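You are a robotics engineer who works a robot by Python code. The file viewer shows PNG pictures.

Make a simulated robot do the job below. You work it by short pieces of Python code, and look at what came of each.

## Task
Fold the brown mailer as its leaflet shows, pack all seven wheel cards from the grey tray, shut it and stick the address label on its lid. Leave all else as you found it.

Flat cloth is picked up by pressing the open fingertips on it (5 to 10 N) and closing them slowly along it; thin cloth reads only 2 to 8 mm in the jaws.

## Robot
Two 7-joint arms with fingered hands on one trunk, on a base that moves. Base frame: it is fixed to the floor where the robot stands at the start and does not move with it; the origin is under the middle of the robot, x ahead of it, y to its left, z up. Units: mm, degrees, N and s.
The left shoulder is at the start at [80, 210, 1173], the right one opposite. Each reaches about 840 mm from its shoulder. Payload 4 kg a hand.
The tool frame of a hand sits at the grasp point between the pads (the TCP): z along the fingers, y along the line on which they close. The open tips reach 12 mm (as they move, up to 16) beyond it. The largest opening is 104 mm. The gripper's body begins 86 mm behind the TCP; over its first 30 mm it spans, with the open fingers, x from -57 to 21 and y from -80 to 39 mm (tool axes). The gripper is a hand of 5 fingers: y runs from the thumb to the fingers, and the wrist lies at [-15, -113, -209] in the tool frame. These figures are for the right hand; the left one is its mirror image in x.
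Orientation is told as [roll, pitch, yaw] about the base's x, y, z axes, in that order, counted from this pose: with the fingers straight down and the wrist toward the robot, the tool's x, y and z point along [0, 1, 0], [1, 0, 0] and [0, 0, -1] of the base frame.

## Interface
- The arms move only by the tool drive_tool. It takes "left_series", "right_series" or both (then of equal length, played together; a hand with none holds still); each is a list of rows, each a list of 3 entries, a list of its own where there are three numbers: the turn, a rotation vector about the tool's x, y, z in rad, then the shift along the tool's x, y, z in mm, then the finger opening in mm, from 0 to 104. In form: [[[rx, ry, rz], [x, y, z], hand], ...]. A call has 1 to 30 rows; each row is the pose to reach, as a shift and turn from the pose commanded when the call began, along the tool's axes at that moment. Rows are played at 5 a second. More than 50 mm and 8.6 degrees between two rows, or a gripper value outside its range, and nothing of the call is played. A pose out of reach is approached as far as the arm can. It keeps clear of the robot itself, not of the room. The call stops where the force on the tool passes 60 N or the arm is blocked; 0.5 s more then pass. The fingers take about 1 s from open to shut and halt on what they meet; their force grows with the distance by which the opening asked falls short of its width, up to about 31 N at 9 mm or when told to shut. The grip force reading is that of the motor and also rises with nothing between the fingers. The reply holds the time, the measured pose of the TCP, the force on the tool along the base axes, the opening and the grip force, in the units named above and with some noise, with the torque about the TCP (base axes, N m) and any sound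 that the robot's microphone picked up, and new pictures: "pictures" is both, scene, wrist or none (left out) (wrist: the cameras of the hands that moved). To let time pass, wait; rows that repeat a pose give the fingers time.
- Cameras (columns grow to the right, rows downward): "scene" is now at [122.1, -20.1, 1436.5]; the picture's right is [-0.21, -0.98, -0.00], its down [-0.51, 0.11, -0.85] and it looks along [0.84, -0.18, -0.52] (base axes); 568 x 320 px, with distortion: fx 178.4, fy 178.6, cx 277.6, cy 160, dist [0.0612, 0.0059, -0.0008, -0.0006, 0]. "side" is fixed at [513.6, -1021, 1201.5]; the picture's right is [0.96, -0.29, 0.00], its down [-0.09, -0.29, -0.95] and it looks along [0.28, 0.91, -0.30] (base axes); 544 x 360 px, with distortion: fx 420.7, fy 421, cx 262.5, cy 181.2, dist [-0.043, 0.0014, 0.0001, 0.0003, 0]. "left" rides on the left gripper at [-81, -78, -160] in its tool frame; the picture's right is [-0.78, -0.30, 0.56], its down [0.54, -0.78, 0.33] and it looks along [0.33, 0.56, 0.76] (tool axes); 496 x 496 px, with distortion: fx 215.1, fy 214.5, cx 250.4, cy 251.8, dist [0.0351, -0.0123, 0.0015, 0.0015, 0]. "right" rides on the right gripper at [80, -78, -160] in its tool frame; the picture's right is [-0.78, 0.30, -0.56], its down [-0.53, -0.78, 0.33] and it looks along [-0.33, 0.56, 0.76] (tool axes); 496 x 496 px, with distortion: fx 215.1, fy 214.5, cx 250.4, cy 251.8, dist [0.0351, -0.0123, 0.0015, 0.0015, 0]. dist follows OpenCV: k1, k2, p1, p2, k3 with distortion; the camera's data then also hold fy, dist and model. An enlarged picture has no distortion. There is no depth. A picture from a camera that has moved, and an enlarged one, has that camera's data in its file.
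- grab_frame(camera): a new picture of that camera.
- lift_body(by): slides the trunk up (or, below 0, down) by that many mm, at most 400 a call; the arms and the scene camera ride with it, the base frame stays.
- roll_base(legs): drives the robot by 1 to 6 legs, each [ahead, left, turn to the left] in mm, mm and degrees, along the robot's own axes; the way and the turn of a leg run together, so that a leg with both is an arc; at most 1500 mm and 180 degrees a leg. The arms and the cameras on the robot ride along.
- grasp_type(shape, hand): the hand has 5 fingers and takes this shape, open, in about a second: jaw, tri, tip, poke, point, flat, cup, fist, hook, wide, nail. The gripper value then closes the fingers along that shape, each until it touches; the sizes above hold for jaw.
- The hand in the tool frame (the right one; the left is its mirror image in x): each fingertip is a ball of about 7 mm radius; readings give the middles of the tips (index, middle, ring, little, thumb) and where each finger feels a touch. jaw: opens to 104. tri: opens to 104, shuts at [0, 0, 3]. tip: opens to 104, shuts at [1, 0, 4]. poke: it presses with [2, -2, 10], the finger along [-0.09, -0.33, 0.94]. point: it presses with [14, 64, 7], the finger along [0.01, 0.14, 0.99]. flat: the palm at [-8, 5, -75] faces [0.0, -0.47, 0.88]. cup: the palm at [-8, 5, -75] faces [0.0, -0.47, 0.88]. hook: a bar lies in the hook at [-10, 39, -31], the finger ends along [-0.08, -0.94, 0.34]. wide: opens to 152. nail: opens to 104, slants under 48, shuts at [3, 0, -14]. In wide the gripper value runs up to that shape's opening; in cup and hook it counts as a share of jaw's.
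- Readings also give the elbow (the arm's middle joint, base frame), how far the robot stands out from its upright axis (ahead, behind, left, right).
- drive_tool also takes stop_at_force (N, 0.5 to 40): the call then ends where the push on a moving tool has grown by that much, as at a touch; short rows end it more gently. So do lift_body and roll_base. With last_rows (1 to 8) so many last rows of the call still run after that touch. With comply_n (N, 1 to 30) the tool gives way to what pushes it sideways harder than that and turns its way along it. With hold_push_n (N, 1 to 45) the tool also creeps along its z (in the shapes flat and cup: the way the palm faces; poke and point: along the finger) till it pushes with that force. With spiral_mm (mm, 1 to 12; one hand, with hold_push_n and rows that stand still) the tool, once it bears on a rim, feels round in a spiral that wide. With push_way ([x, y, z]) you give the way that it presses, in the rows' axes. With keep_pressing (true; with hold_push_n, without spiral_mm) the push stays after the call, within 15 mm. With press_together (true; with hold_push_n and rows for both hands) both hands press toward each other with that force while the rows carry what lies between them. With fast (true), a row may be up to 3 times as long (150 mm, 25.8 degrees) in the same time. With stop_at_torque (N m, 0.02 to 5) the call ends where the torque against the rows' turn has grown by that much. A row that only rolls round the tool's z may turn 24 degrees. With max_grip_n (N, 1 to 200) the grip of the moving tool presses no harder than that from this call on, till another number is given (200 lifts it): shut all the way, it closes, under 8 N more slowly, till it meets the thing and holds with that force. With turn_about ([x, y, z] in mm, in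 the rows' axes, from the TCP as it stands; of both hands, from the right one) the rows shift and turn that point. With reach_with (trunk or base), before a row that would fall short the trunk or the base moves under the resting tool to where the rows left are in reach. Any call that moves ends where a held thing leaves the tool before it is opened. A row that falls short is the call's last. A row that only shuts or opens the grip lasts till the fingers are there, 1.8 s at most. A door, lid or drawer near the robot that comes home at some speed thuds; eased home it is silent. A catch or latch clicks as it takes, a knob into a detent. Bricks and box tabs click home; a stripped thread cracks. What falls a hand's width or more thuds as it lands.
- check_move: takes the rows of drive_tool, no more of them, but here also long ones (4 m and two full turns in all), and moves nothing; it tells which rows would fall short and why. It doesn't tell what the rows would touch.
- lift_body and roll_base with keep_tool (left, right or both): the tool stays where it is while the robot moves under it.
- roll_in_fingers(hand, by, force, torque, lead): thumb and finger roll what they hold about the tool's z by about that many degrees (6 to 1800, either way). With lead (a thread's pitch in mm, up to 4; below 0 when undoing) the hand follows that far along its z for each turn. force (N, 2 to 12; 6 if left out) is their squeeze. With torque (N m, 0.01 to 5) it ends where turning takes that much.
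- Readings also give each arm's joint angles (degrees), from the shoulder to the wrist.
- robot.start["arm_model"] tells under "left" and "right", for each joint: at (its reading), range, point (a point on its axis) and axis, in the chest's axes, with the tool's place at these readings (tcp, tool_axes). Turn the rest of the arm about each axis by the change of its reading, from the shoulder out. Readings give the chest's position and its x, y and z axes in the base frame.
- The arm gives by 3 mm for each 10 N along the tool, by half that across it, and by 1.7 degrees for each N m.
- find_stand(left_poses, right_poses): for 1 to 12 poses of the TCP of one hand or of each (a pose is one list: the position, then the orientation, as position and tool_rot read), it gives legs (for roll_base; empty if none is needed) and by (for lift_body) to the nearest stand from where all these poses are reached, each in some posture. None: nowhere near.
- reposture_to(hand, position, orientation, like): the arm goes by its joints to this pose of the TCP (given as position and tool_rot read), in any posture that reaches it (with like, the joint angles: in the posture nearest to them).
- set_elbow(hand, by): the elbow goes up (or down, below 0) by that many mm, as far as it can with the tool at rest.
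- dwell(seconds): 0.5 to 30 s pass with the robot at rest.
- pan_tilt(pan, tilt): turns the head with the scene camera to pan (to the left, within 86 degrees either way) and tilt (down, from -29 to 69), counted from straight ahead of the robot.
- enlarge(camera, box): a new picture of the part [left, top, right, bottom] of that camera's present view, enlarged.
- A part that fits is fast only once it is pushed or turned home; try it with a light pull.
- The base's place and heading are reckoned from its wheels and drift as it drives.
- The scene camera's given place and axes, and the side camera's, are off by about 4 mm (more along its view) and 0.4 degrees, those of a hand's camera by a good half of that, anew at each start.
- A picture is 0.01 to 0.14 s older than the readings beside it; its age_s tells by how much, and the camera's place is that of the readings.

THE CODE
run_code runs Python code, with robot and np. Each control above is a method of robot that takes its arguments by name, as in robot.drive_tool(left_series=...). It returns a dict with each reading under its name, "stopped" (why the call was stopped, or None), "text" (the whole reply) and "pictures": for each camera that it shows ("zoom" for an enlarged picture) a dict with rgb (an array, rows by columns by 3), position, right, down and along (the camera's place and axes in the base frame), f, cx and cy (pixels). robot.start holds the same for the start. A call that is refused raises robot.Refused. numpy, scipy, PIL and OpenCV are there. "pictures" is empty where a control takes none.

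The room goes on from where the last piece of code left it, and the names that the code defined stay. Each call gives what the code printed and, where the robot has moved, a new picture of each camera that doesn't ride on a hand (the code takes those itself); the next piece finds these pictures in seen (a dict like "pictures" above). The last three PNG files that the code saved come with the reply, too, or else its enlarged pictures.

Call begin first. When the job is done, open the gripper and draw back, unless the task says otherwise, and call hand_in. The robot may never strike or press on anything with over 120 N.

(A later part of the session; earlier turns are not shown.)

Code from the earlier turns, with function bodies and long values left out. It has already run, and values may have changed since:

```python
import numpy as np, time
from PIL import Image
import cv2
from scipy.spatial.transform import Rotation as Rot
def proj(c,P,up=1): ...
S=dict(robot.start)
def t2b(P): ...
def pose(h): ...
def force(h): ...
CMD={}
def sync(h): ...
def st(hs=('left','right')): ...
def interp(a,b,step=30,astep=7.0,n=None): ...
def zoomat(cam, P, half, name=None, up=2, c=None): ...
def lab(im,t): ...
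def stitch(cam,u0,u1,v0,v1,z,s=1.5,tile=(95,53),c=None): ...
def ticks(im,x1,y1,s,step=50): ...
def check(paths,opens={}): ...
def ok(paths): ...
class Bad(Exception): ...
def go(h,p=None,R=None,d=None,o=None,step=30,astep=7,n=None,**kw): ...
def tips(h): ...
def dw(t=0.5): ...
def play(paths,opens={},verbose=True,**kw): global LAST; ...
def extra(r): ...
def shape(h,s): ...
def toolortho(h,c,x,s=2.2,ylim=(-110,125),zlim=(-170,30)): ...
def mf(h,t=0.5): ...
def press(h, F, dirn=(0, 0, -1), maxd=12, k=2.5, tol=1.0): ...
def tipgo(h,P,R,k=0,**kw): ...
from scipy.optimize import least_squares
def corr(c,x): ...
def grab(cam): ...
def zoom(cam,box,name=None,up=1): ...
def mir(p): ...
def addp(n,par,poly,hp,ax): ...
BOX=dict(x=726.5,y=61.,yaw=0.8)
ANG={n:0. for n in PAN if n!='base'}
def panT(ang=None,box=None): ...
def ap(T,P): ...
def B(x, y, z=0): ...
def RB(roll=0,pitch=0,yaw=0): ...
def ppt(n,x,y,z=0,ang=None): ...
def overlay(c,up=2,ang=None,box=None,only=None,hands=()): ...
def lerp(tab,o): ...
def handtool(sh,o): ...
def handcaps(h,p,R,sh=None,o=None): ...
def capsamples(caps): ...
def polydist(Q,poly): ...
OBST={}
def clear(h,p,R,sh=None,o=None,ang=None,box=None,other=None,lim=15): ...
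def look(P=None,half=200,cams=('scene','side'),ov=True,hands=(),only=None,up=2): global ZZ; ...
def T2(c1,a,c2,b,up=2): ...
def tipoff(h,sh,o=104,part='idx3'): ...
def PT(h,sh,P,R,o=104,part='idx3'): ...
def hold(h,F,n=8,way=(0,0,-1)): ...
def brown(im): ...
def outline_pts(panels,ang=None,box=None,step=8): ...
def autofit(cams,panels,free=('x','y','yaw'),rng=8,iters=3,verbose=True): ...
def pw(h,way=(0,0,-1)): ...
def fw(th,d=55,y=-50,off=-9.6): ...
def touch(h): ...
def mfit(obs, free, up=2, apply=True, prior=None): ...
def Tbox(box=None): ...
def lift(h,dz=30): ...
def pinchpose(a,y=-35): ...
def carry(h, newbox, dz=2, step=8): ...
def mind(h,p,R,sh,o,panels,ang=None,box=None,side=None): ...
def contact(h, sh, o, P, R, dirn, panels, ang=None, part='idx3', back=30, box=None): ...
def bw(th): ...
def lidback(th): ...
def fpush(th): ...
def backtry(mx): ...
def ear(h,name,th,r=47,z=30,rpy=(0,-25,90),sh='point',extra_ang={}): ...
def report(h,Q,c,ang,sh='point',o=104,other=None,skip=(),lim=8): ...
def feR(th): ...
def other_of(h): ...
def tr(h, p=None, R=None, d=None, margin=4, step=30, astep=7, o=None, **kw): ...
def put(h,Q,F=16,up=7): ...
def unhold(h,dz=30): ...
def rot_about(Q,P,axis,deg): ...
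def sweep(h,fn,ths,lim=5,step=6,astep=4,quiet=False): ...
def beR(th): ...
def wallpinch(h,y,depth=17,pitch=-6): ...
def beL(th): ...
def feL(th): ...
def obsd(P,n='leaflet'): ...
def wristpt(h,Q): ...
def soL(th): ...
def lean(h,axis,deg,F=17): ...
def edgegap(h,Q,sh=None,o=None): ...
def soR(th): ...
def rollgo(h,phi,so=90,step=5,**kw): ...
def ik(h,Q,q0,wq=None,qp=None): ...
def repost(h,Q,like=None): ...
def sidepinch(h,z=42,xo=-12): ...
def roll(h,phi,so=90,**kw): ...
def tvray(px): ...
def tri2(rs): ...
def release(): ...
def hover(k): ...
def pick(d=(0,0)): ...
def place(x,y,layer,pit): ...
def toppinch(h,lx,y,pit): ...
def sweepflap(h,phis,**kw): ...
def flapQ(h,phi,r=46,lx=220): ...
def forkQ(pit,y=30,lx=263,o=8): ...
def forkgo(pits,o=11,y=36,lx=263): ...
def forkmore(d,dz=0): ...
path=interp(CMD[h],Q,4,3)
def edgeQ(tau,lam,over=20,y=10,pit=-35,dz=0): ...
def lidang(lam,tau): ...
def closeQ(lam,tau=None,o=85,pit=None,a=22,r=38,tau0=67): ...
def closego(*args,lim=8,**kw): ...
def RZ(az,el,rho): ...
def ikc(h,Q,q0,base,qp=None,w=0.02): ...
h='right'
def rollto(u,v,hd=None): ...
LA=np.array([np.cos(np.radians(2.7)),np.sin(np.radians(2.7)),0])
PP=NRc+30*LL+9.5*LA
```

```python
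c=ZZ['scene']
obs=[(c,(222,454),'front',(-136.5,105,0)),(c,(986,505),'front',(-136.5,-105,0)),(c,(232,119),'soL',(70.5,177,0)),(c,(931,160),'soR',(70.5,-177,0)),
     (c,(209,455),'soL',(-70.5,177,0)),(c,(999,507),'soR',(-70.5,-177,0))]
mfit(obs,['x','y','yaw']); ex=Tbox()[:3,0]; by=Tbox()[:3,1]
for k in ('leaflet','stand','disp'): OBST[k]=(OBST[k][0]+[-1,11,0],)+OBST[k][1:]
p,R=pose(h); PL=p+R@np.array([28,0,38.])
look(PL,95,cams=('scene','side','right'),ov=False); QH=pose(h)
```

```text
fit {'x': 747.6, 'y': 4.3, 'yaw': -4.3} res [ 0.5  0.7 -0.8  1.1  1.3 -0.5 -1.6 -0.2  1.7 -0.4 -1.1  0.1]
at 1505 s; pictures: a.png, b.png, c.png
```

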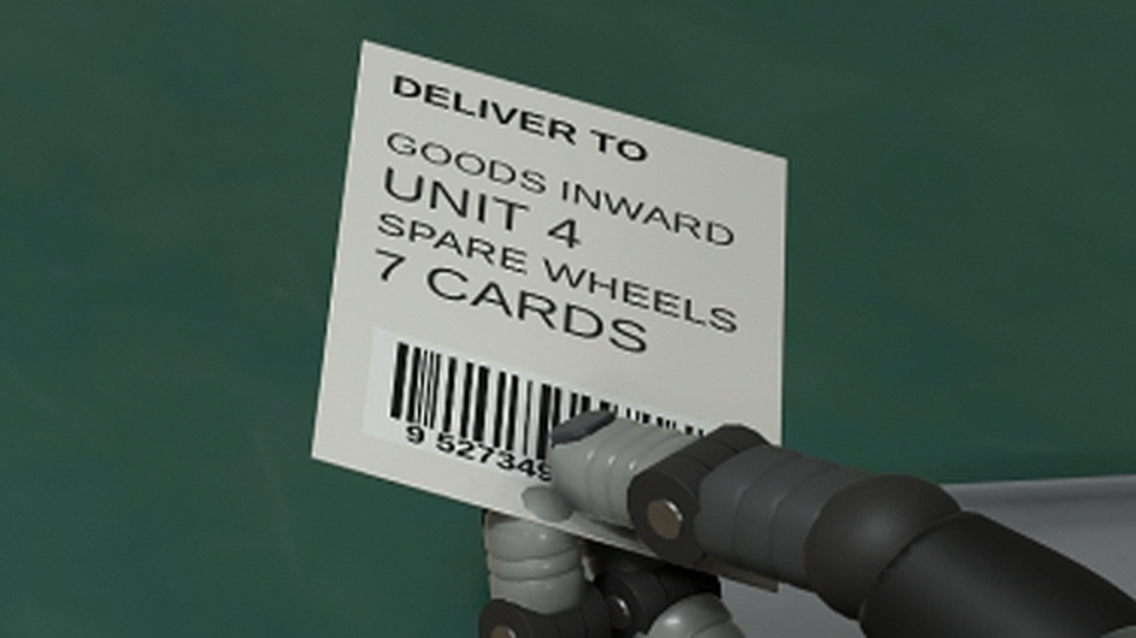

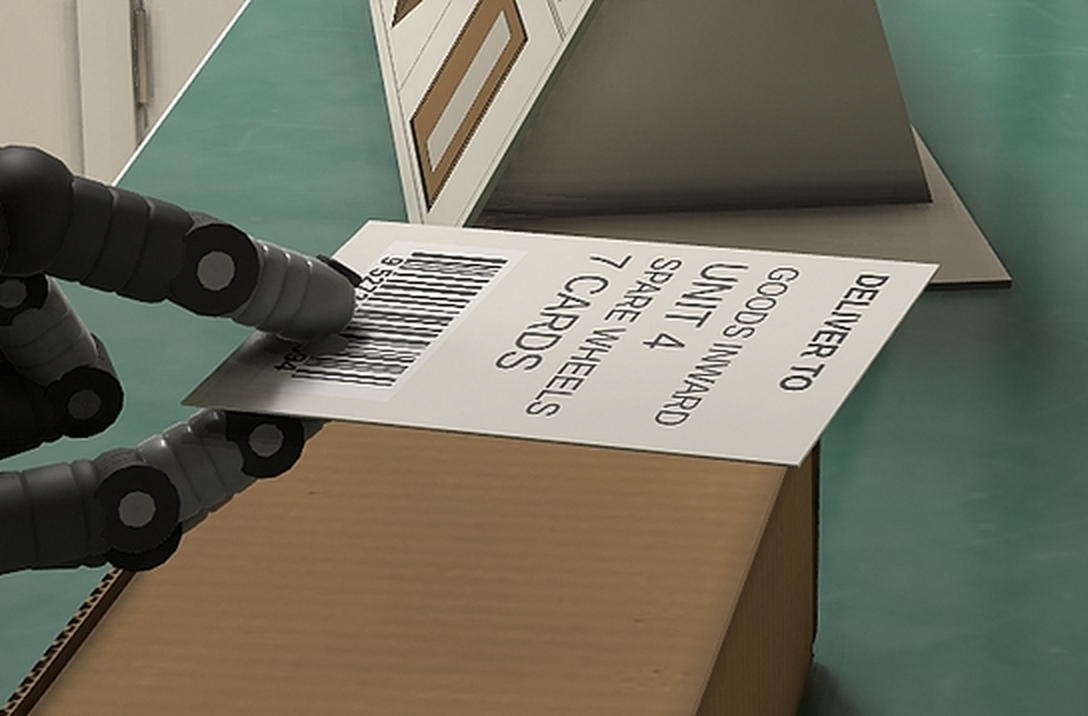

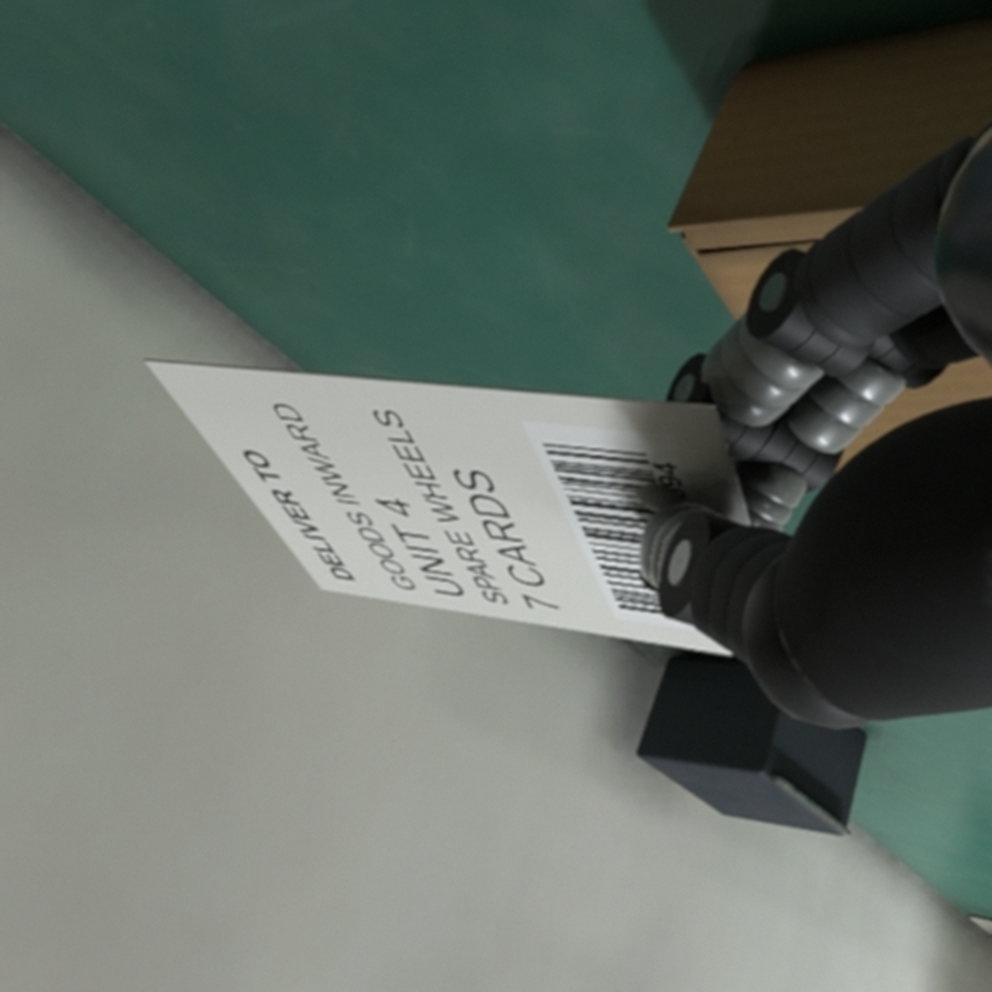

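```python
LC={'NR':(-57.2,-38,0),'NL':(-57.2,38,0),'FR':(57.2,-38,0),'FL':(57.2,38,0)}
def labfit(obs,p0,R0,side_off=True):
    def res(x):
        Rl=Rot.from_rotvec(x[3:6]).as_matrix()@R0; r=[]
        for cam,c,k,uv in obs:
            P=x[:3]+Rl@np.array(LC[k],float)
            if cam=='side': P=P+np.r_[x[6:8],0]
            Pb=t2b(P); s=c['f']*2/((Pb-c['position'])@c['along']); r+=list((proj(c,Pb,2)[0]-uv)/s*(0.4 if cam=='right' else 1))
        return np.r_[r,(x[6:8]-[1.5,3])*0.3]
    s=least_squares(res,np.r_[p0,0,0,0,0,0]); print('res',s.fun.round(1),'side off',s.x[6:])
    return s.x[:3],Rot.from_rotvec(s.x[3:6]).as_matrix()@R0
O=[('scene',ZZ['scene'],k,v) for k,v in dict(FL=(363,40),FR=(787,159),NL=(312,456),NR=(778,590)).items()]+\
  [('side',ZZ['side'],k,v) for k,v in dict(NL=(370,221),FL=(938,265),FR=(800,465),NR=(181,403)).items()]+\
  [('right',ZZ['right'],k,v) for k,v in dict(FR=(145,360),FL=(324,589),NR=(718,405)).items()]
pl,Rl=labfit(O,PL,Rot.from_rotvec([0,0,-0.28]).as_matrix())
print(pl,Rot.from_matrix(Rl).as_euler('xyz',degrees=True))
LT=(QH[1].T@(pl-QH[0]),QH[1].T@Rl); print('TCP in label frame',Rl.T@(QH[0]-pl))
def lidz(x): return 70.6-(66.5-x)*np.tan(np.radians(2.0))
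def labQ(tilt,dz=0,dx=0,dy=0,dyaw=0):
    # far edge on the lid, label tilted (near end up) by tilt
    Rb=Rot.from_rotvec([0,0,np.radians(BOX['yaw']+dyaw)]).as_matrix(); Rl=Rb@Rot.from_rotvec([0,np.radians(tilt),0]).as_matrix()
    E=B(57.2+dx,-19.6+dy,lidz(57)+0.5+dz); pl=E-Rl@np.array([57.2,0,0]); R=Rl@LT[1].T
    return (pl-R@LT[0],R)
for t in (14,16,18,20,22,25):
    Q=labQ(t); print(t,ik('right',Q,S['right_joint angles'])[0].round(),clear('right',*Q,'tri',3,lim=12)[:3],clear('right',*Q,'tri',16,lim=12)[:2])
print(B(0,0,0),ppt('lid',140,0,-1.55,ANG),ppt('lid',271,0,-1.55,ANG))
```

```text
res [ 0.2 -0.2 -0.3 -0.2  0.5  0.  -0.   0.2  0.   0.2  0.2  0.3 -0.3  0.   0.2 -0.1  0.1  0.2  0.1  0.2  0.5  0.4 -0.5  0.3] side off [-0.2  3.8]
[ 796. -140.  977.] [  7.5  -2.9 -16.4]
TCP in label frame [-49.2  -6.6   0.9]
14 [ 29.  33. -27.  88.  38. -89. 153.] [(-2.4, 'front', 'mid2'), (1.4, 'lid', 'mid2'), (2.4, 'tuck', 'mid2')] [(-6.5, 'front', 'mid2'), (-2.8, 'lid', 'mid2')]
16 [ 28.  35. -27.  87.  39. -91. 155.] [(1.9, 'front', 'mid2'), (5.4, 'front', 'mid1'), (5.7, 'lid', 'mid2')] [(-2.2, 'front', 'mid2'), (1.2, 'front', 'mid3')]
18 [ 27.  37. -27.  85.  40. -93. 156.] [(6.4, 'front', 'mid2'), (8.1, 'front', 'mid1'), (9.9, 'lid', 'mid2')] [(2.3, 'front', 'mid2'), (5.3, 'front', 'mid3')]
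20 [ 27.  39. -26.  84.  41. -95. 157.] [(10.7, 'front', 'mid2'), (11.5, 'front', 'mid1')] [(6.7, 'front', 'mid2'), (9.4, 'front', 'mid3')]
22 [ 26.  41. -26.  82.  42. -97. 159.] [] [(11.0, 'front', 'mid2')]
25 [  25.   44.  -26.   79.   43. -100.  160.] [] []
[747.6   4.3 800.2] [810.3  -0.4 870.6] [679.7   9.4 866.3]
at 1505 s; pictures: none, as the robot has not moved
```

```python
def labov(cam,name,flat=True,half=130):
    z=zoomat(cam,B(0,-19,75),half,c=grab(cam)); ZZ[cam]=z
    im=overlay(z,2,only=[]); p,R=pose('right'); pl=p+R@LT[0]; Rl=R@LT[1]
    off=np.array([-0.2,3.8,0]) if cam=='side' else 0
    polys=[(np.array([B(x,-19.6+y,lidz(x)) for x,y in ((-57.2,-38),(-57.2,38),(57.2,38),(57.2,-38))]),(0,255,0)),
           (np.array([B(x,y,71.5) for x,y in ((-70.5,-109),(-70.5,109),(70.5,109),(70.5,-109))]),(0,255,255))]
    if not flat: polys.append((np.array([pl+Rl@np.array(LC[k],float) for k in ('NR','NL','FL','FR')]),(255,60,60)))
    for P,col in polys: cv2.polylines(im,[np.round(proj(z,t2b(P+off),2)*8).astype(np.int32)],True,col,1,cv2.LINE_AA,3)
    Image.fromarray(im).save(name)
tr(h,*labQ(19,dz=55),step=15,astep=4)
tr(h,*labQ(19,dz=12),step=8); st([h]); print(touch(h))
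labov('scene','a.png',False); labov('side','b.png',False)
```

```text
R p [702.5 -19.4 917.2] rpy [ -21.7   66.7 -164.4] F [-0.1  0.6 -0.7] w 0.5 gf 11.5 tri q [ 27  39 -26  86  41 -96 158] elb [ 336. -143.  935.]
['idx', 'mid', 'thumb']
at 1508 s; pictures: scene, side, a.png, b.png
```

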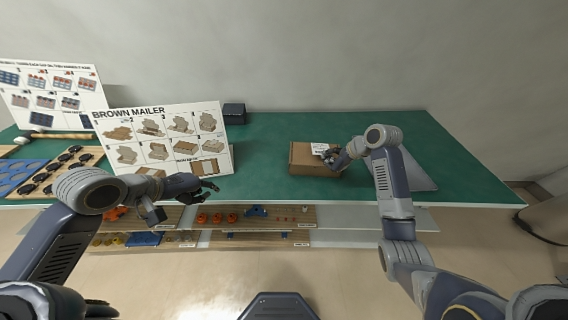

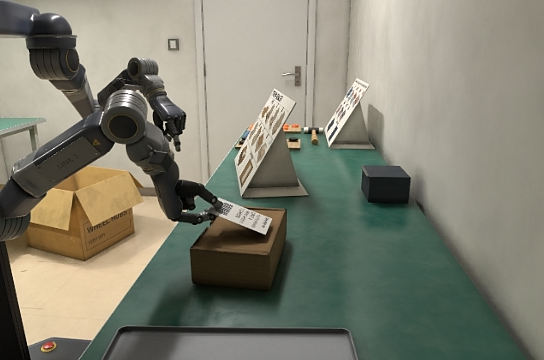

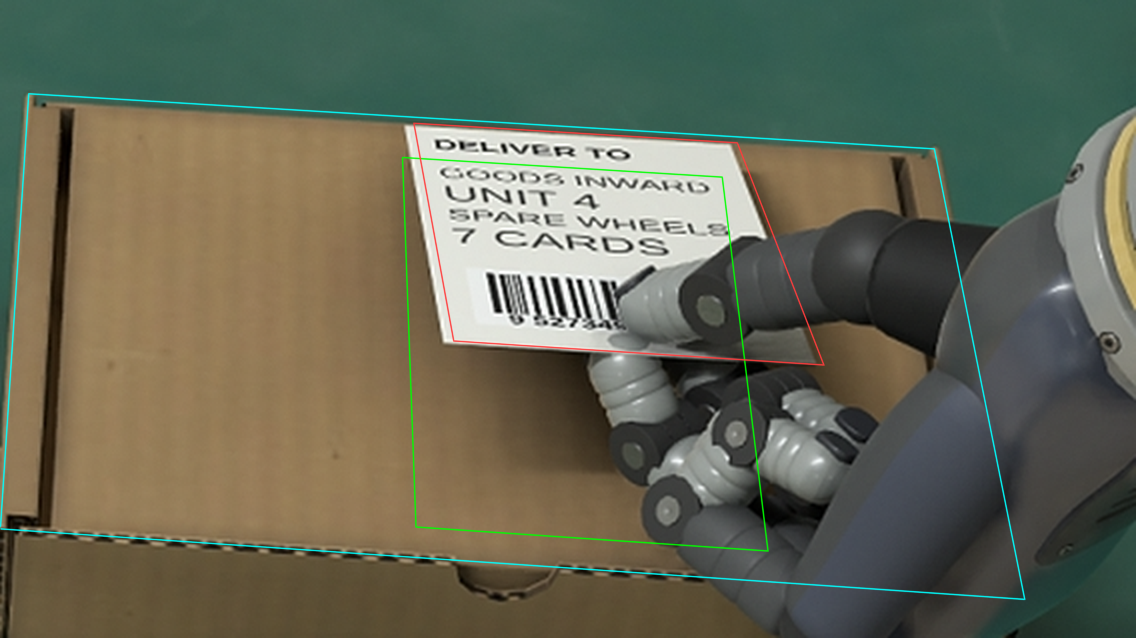

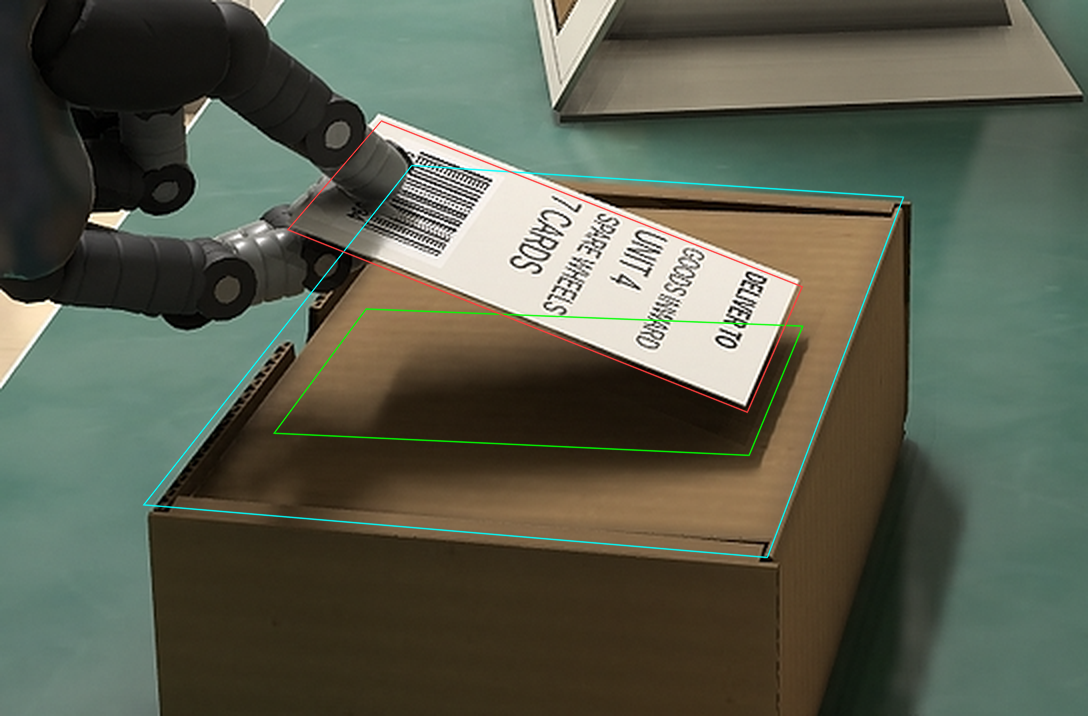

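```python
import inspect
st()
print(LT)
labov('scene','a.png')
```

```text
L p [470.9 396.  938.5] rpy [  0.2  -0.2 -34.2] F [-0.3  0.3  0.1] w 95.9 gf 0.1 point q [ 89  52 -78 126  68 -83  -8] elb [157. 595. 988.]
R p [702.5 -19.4 917.2] rpy [ -21.7   66.7 -164.4] F [-0.1  0.6 -0.7] w 0.5 gf 11.5 tri q [ 27  39 -26  86  41 -96 158] elb [ 336. -143.  935.]
(array([27. , -2.6, 41.5]), array([[ 0.7, -0.8,  0.1],
       [-0.1, -0.1, -1. ],
       [ 0.8,  0.6, -0.1]]))
at 1508 s; pictures: a.png
```

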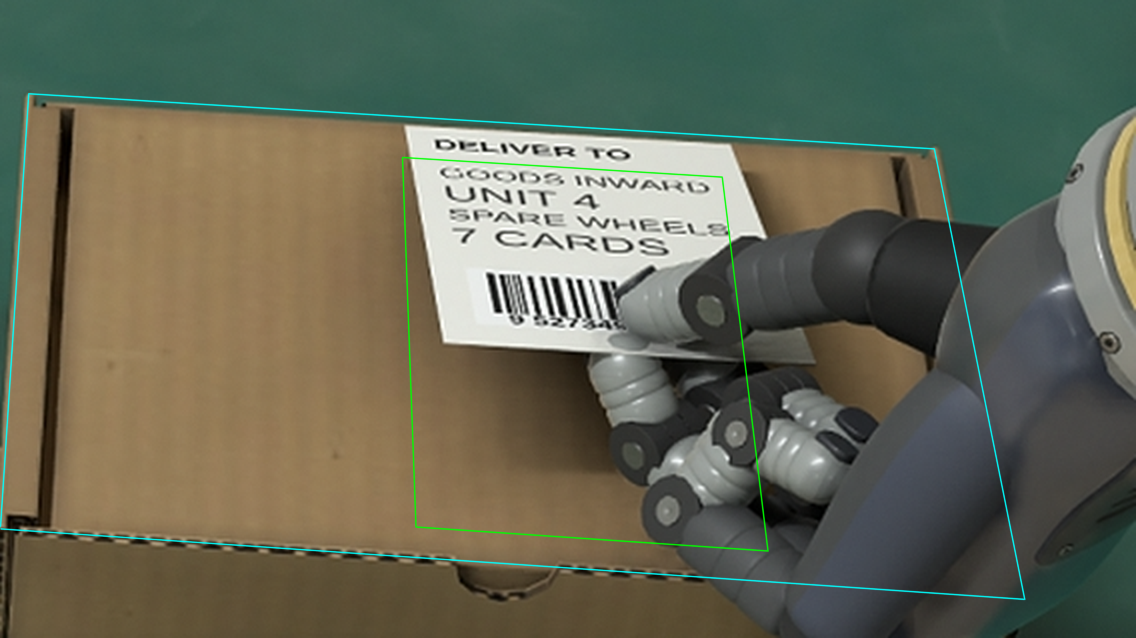

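```python
go('right',*labQ(19,dz=3,dy=-2,dx=0.5),step=4)
print(mf('right'))
st()
labov('scene','a.png',flat=False); labov('side','b.png',flat=False,half=100)
```

```text
[-0.  -0.   0.1]
L p [470.9 396.1 938.5] rpy [  0.2  -0.2 -34.2] F [-0.6 -0.1  0.5] w 95.9 gf 0.0 point q [ 89  52 -78 126  68 -83  -8] elb [157. 595. 988.]
R p [703.5 -21.3 909. ] rpy [ -21.8   66.6 -164.5] F [ 0.2  0.1 -0.2] w 0.5 gf 12.5 tri q [ 27  38 -26  85  40 -95 157] elb [ 330. -139.  931.]
at 1510 s; pictures: scene, side, a.png, b.png
```

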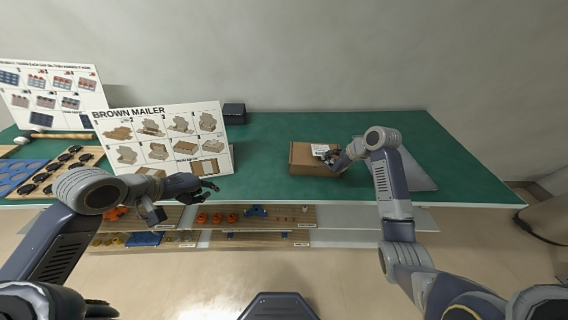

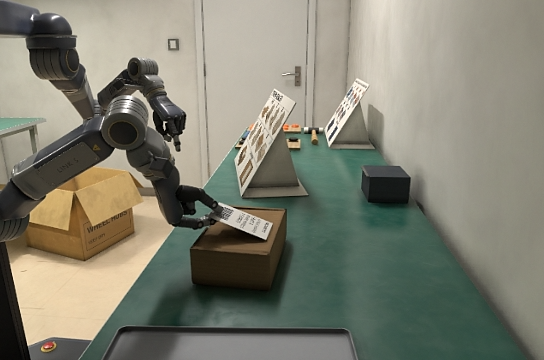

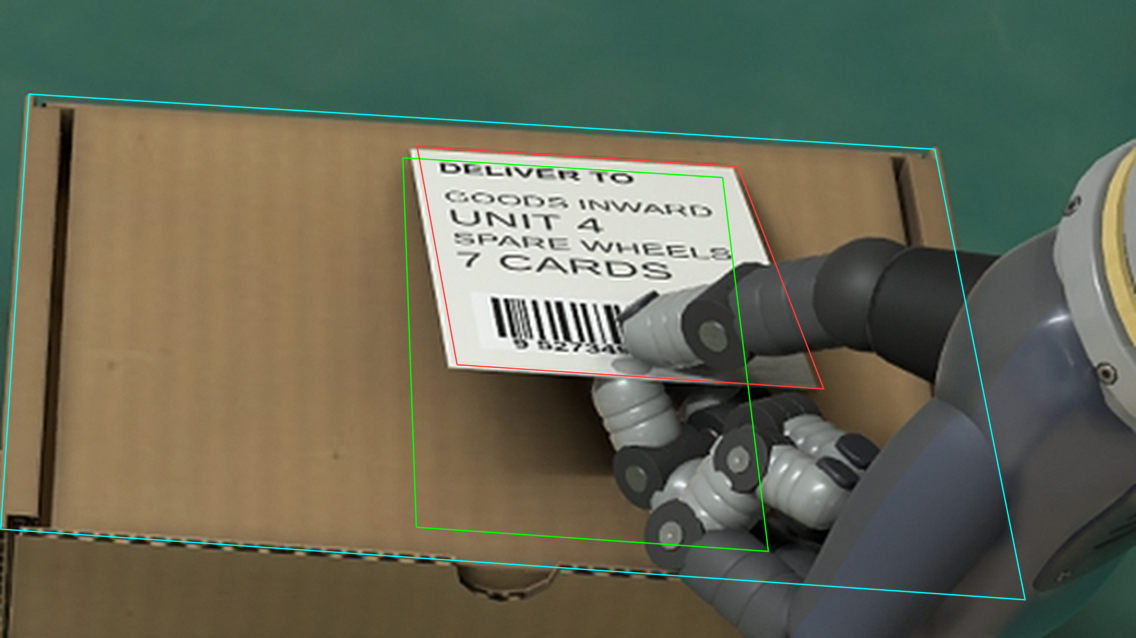

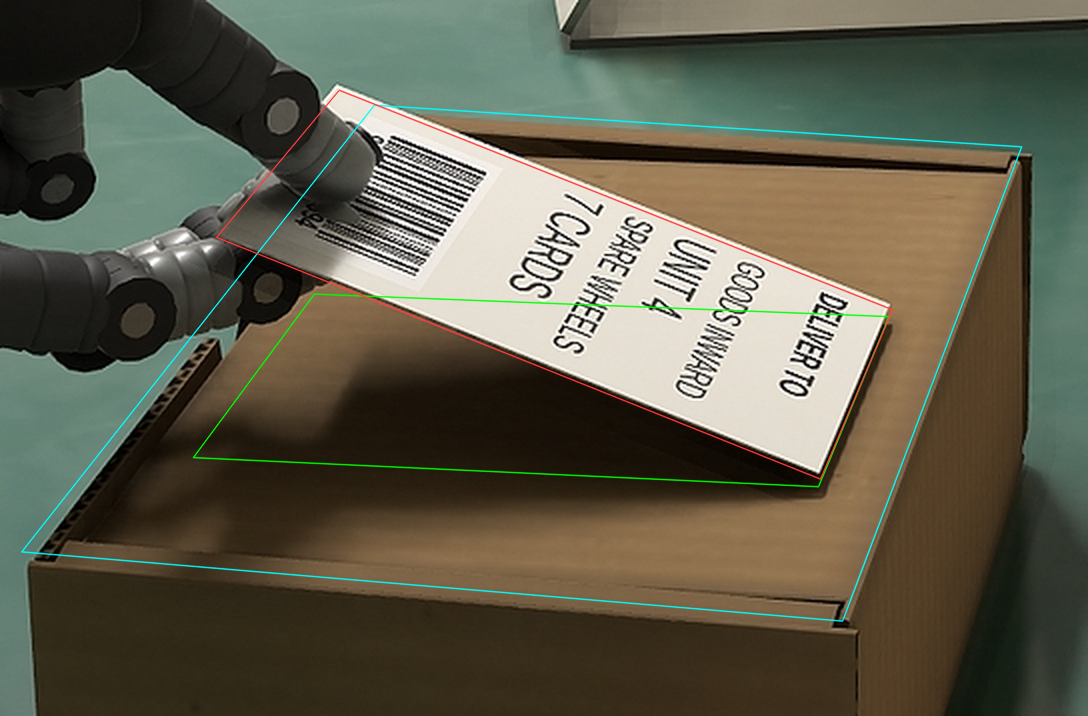

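```python
z=robot.enlarge(camera='scene',box=[150,135,240,186])['pictures']['zoom']
Image.fromarray(z['rgb']).resize((z['rgb'].shape[1]*2,z['rgb'].shape[0]*2),Image.LANCZOS).save('a.png')
import os
print(sorted(f for f in os.listdir('.') if f.endswith('.png')))
```

```text
['a.png', 'b.png', 'c.png', 'leaf.png', 'work.png']
at 1510 s; pictures: a.png
```

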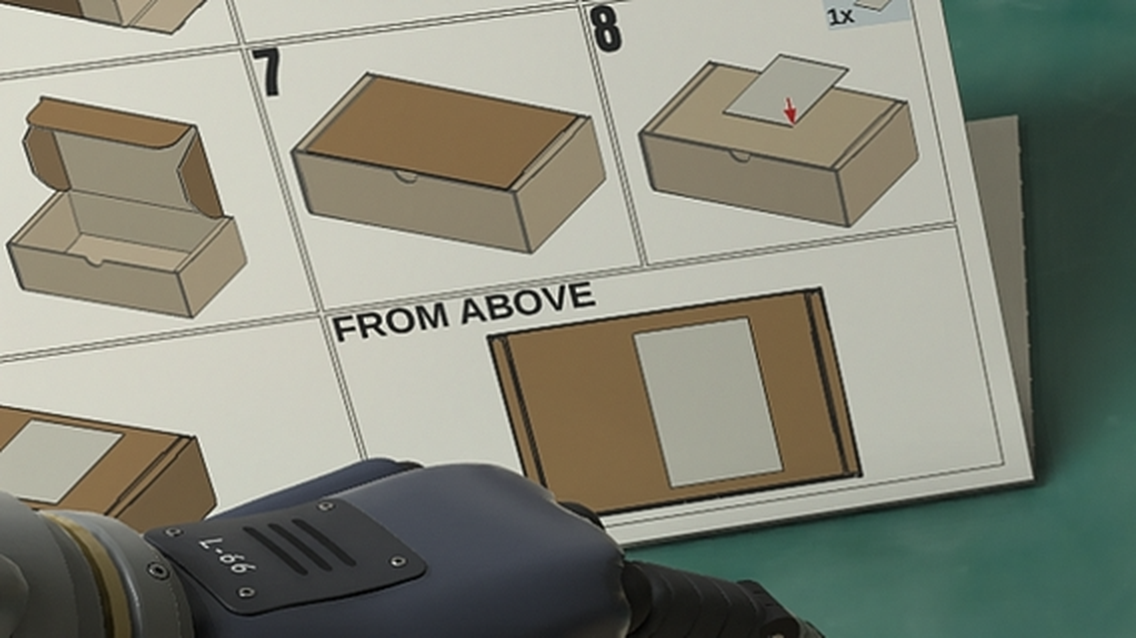

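```python
for dz in (1,-0.5,-1.5):
    go('right',*labQ(19,dz=dz,dy=-2,dx=0.5),n=2)
    f=mf('right'); print(dz,f,pose('right')[0])
    if np.linalg.norm(f)>1.2: break
labov('scene','a.png',flat=False); labov('side','b.png',flat=False,half=100)
```

```text
1 [ 0.1  0.  -0. ] [703.6 -19.4 908.7]
-0.5 [ 0.1 -0.2  0.5] [703.1 -21.5 905.9]
-1.5 [-0.2 -0.5  0.3] [703.5 -20.6 904.3]
at 1514 s; pictures: scene, side, a.png, b.png
```

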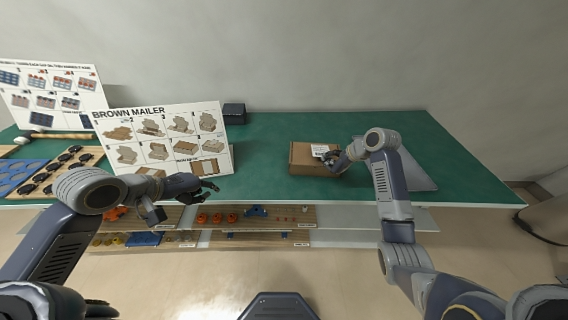

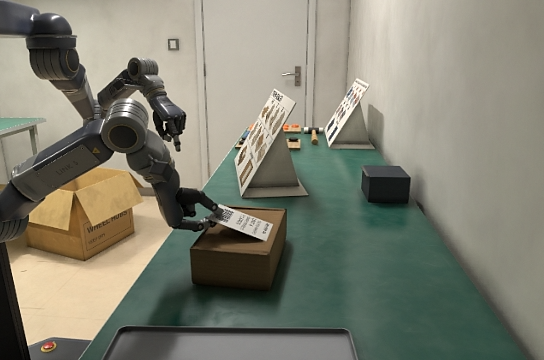

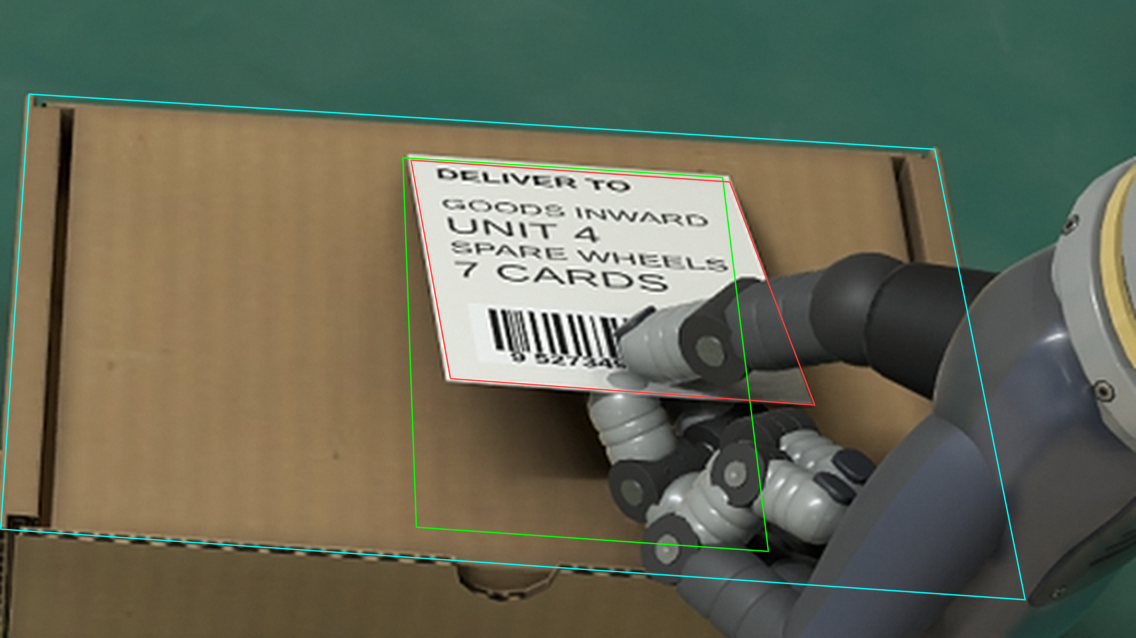

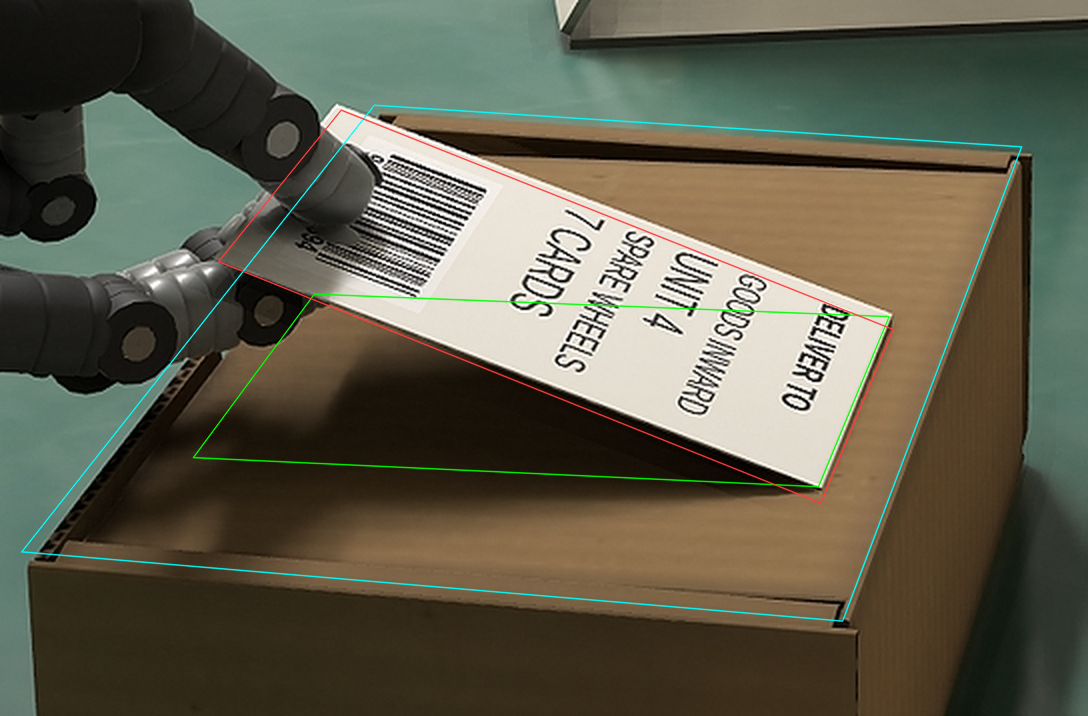

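```python
Rp=RB(0,-15,-60)
Ppin=B(50,-10,81)
T=PT('left','point',Ppin,Rp)
print(T[0], clear('left',*T,other=other_of('left'),lim=40)[:8])
print('wrist',wristpt('left',*T))
Tup=PT('left','point',B(50,0,140),Rp)
Tmid=PT('left','point',B(-60,170,170),Rp)
print(Tup[0],Tmid[0])
for a,b in ((CMD['left'],Tmid),(Tmid,Tup),(Tup,T)):
    m=[]
    for q in interp(a,b,15,5):
        c=clear('left',*q,other=other_of('left'),lim=120)
        m+=c
    d={}
    for x in m: d[x[1]]=min(d.get(x[1],1e9),x[0])
    print({k:round(v) for k,v in sorted(d.items(),key=lambda t:t[1])[:8]})
path=interp(CMD['left'],Tmid,40,8)+interp(Tmid,Tup,40,8)+interp(Tup,T,40,8)
print(len(path),ok({'left':path}))
```

```text
[783.7  51.4 865. ] [(4.0, 'lid', 'idx3'), (12.2, 'back', 'idx3'), (14.9, 'lid', 'th2'), (16.2, 'lid', 'mid2'), (16.4, 'lid', 'idx2'), (16.9, 'lid', 'th3'), (17.2, 'lid', 'mid3'), (22.2, 'lid', 'mid1')]
Traceback (most recent call last):
  File "code195", line 5, in <module>
    print('wrist',wristpt('left',*T))
                  ~~~~~~~^^^^^^^^^^^
TypeError: wristpt() takes 2 positional arguments but 3 were given
at 1514 s; pictures: none, as the robot has not moved
```

```python
Tup=PT('left','point',B(50,0,140),Rp)
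Tmid=PT('left','point',B(-60,170,170),Rp)
print(Tup[0],Tmid[0])
for a,b in ((CMD['left'],Tmid),(Tmid,Tup),(Tup,T)):
    m=[]
    for q in interp(a,b,15,5):
        c=clear('left',*q,other=other_of('left'),lim=120)
        m+=c
    d={}
    for x in m: d[x[1]]=min(d.get(x[1],1e9),x[0])
    print({k:round(v) for k,v in sorted(d.items(),key=lambda t:t[1])[:14]})
path=interp(CMD['left'],Tmid,40,8)+interp(Tmid,Tup,40,8)+interp(Tup,T,40,8)
print(len(path),ok({'left':path}))
```

```text
[784.5  61.4 924. ] [687.5 239.1 954. ]
{'spL': 109, 'soL': 109, 'siL': 113, 'front': 113, 'feL': 114, 'leaflet': 120}
{'lid': 63, 'back': 66, 'spL': 77, 'siL': 78, 'soL': 79, 'other:th3': 79, 'lfL': 80, 'beL': 86, 'feL': 87, 'front': 95, 'tuck': 100, 'lfR': 112, 'siR': 114, 'spR': 114}
{'lid': 4, 'back': 12, 'spL': 34, 'lfL': 34, 'siL': 35, 'soL': 38, 'beL': 41, 'feL': 53, 'other:th3': 66, 'base': 71, 'table': 74, 'front': 75, 'tuck': 76, 'lfR': 79}
15 True
at 1514 s; pictures: scene, side
```

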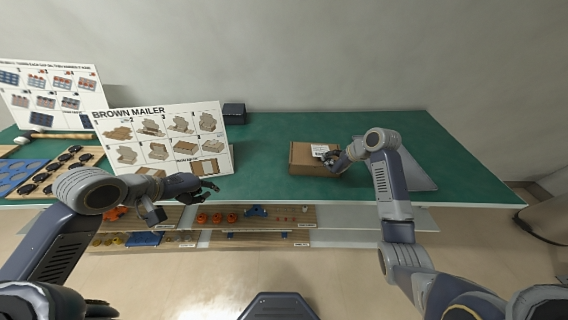

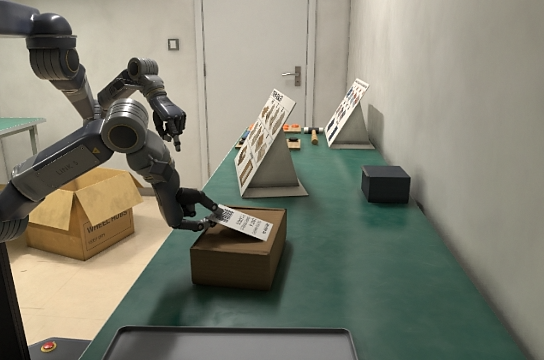

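```python
def labclear(T):
    P,r,nm=capsamples(handcaps('left',*T)); p,R=pose('right'); pl=p+R@LT[0]; Rl=R@LT[1]
    Q=(P-pl)@Rl; d=np.linalg.norm(np.maximum(np.abs(Q)-np.array([57.3,38,0.2]),0),axis=1)-r
    return sorted((round(float(d[nm==k].min()),1),str(k)) for k in set(nm))[:5]
print(labclear(T))
tr('left',*Tmid,step=35)
tr('left',*Tup,step=30)
tr('left',*PT('left','point',B(50,-10,100),Rp),step=15)
st(); print(mf('right'))
labov('scene','a.png',flat=False); labov('side','b.png',flat=False,half=100)
```

```text
[(1.9, 'idx3'), (10.9, 'th3'), (12.5, 'idx2'), (20.0, 'th2'), (24.9, 'mid1')]
L p [784.3  51.1 885.4] rpy [  0.1 -15.  -64.4] F [-0.7  1.2  0.3] w 95.9 gf 0.0 point q [ -7  71 -53  24  90 -49 -57] elb [ 457.  347. 1068.]
R p [703.6 -21.1 904.6] rpy [ -23.1   66.7 -165.5] F [-0.8  0.   0.3] w 0.7 gf 12.0 tri q [ 27  37 -25  85  40 -94 156] elb [ 328. -139.  931.]
[ 0.1 -0.2  0.4]
at 1520 s; pictures: scene, side, a.png, b.png
```

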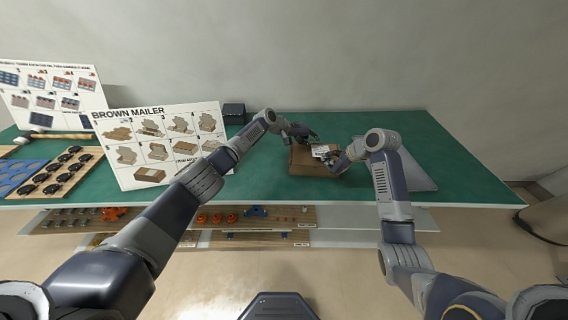

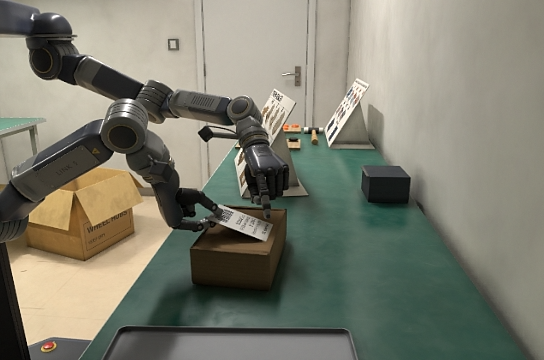

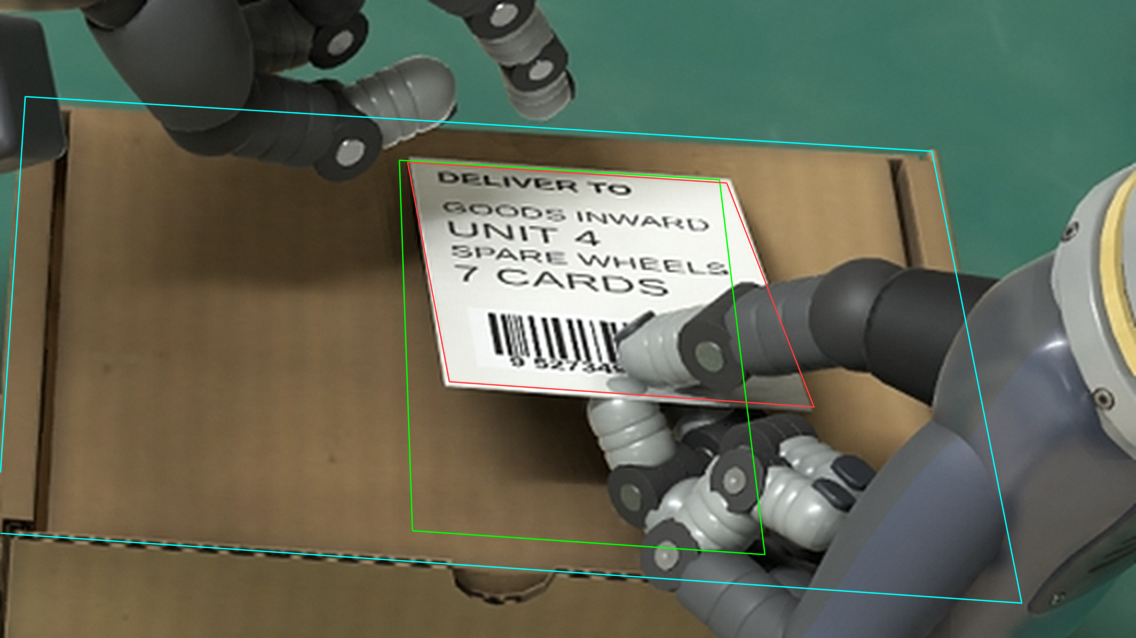

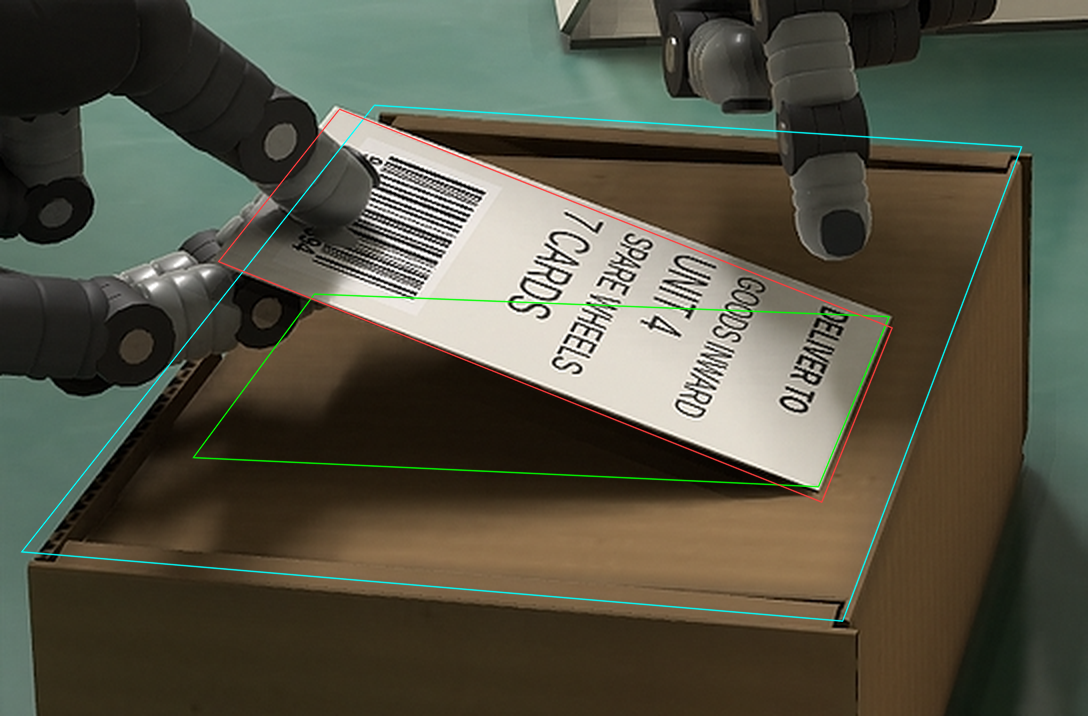

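```python
go('left',*PT('left','point',B(52,-12,84),Rp),step=5)
print(mf('left'),mf('right'),tips('left')[0], np.linalg.inv(Tbox())[:3]@np.r_[tips('left')[0],1] if callable(Tbox) else '')
labov('scene','a.png',flat=False,half=80); labov('side','b.png',flat=False,half=100)
```

```text
[-0.1  0.3  0. ] [-0.1 -0.2 -0.2] [798.6  -9.8 885.5] [ 51.9 -10.2  83.8]
at 1523 s; pictures: scene, side, a.png, b.png
```

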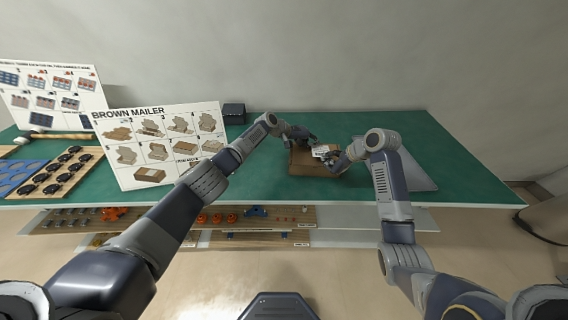

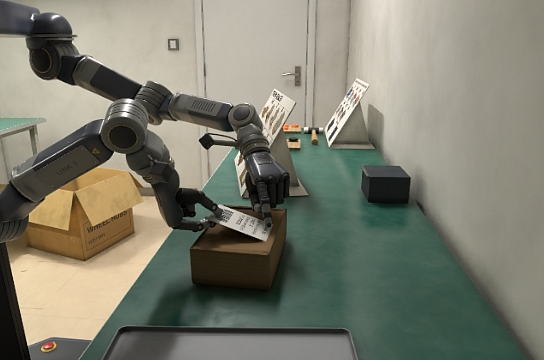

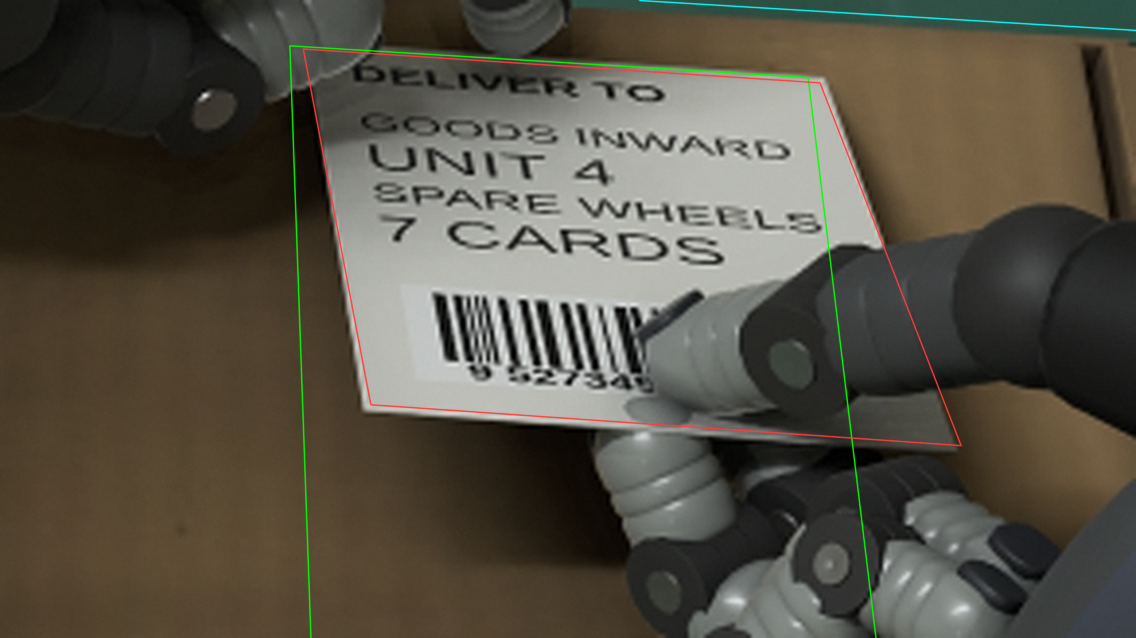

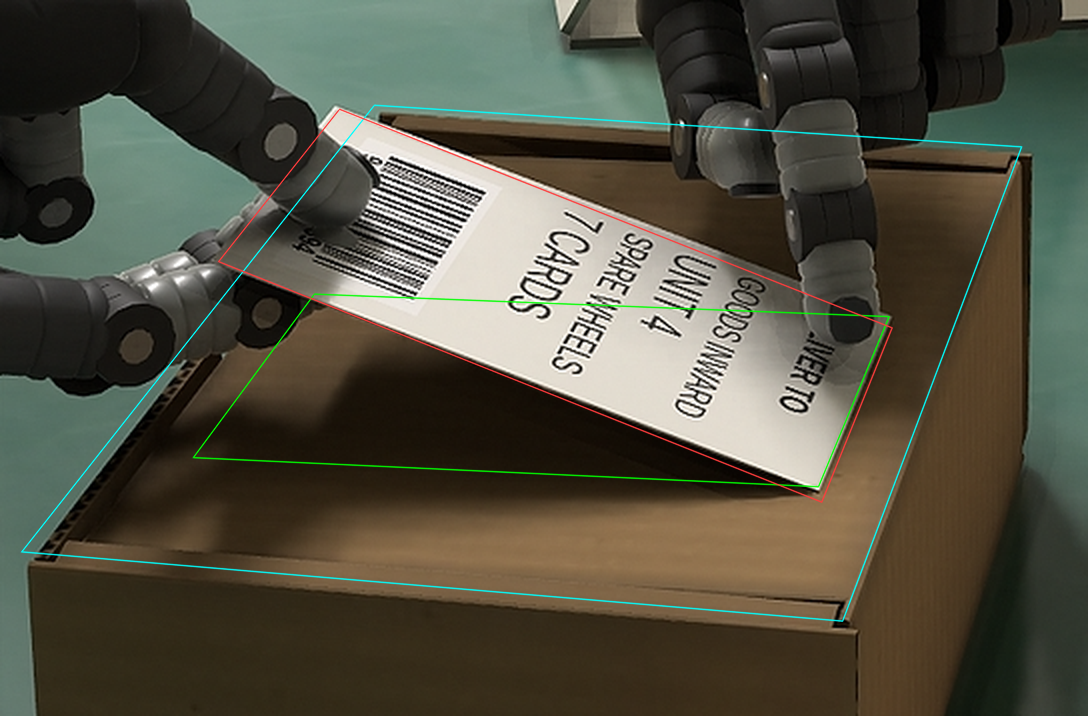

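```python
go('left',*PT('left','point',B(52,-14,82),Rp),n=2)
hold('left',2,n=10)
print(mf('left'),mf('right'),touch('left'), np.linalg.inv(Tbox())[:3]@np.r_[tips('left')[0],1])
labov('scene','a.png',flat=False,half=130); labov('side','b.png',flat=False,half=100)
```

```text
hold left [-0.1  1.   2.9] [799.2 -13.1 878.3]
[0.4 0.8 1.9] [-0.6  0.1  0.3] ['idx'] [ 52.9 -15.   77.1]
at 1527 s; pictures: scene, side, a.png, b.png
```

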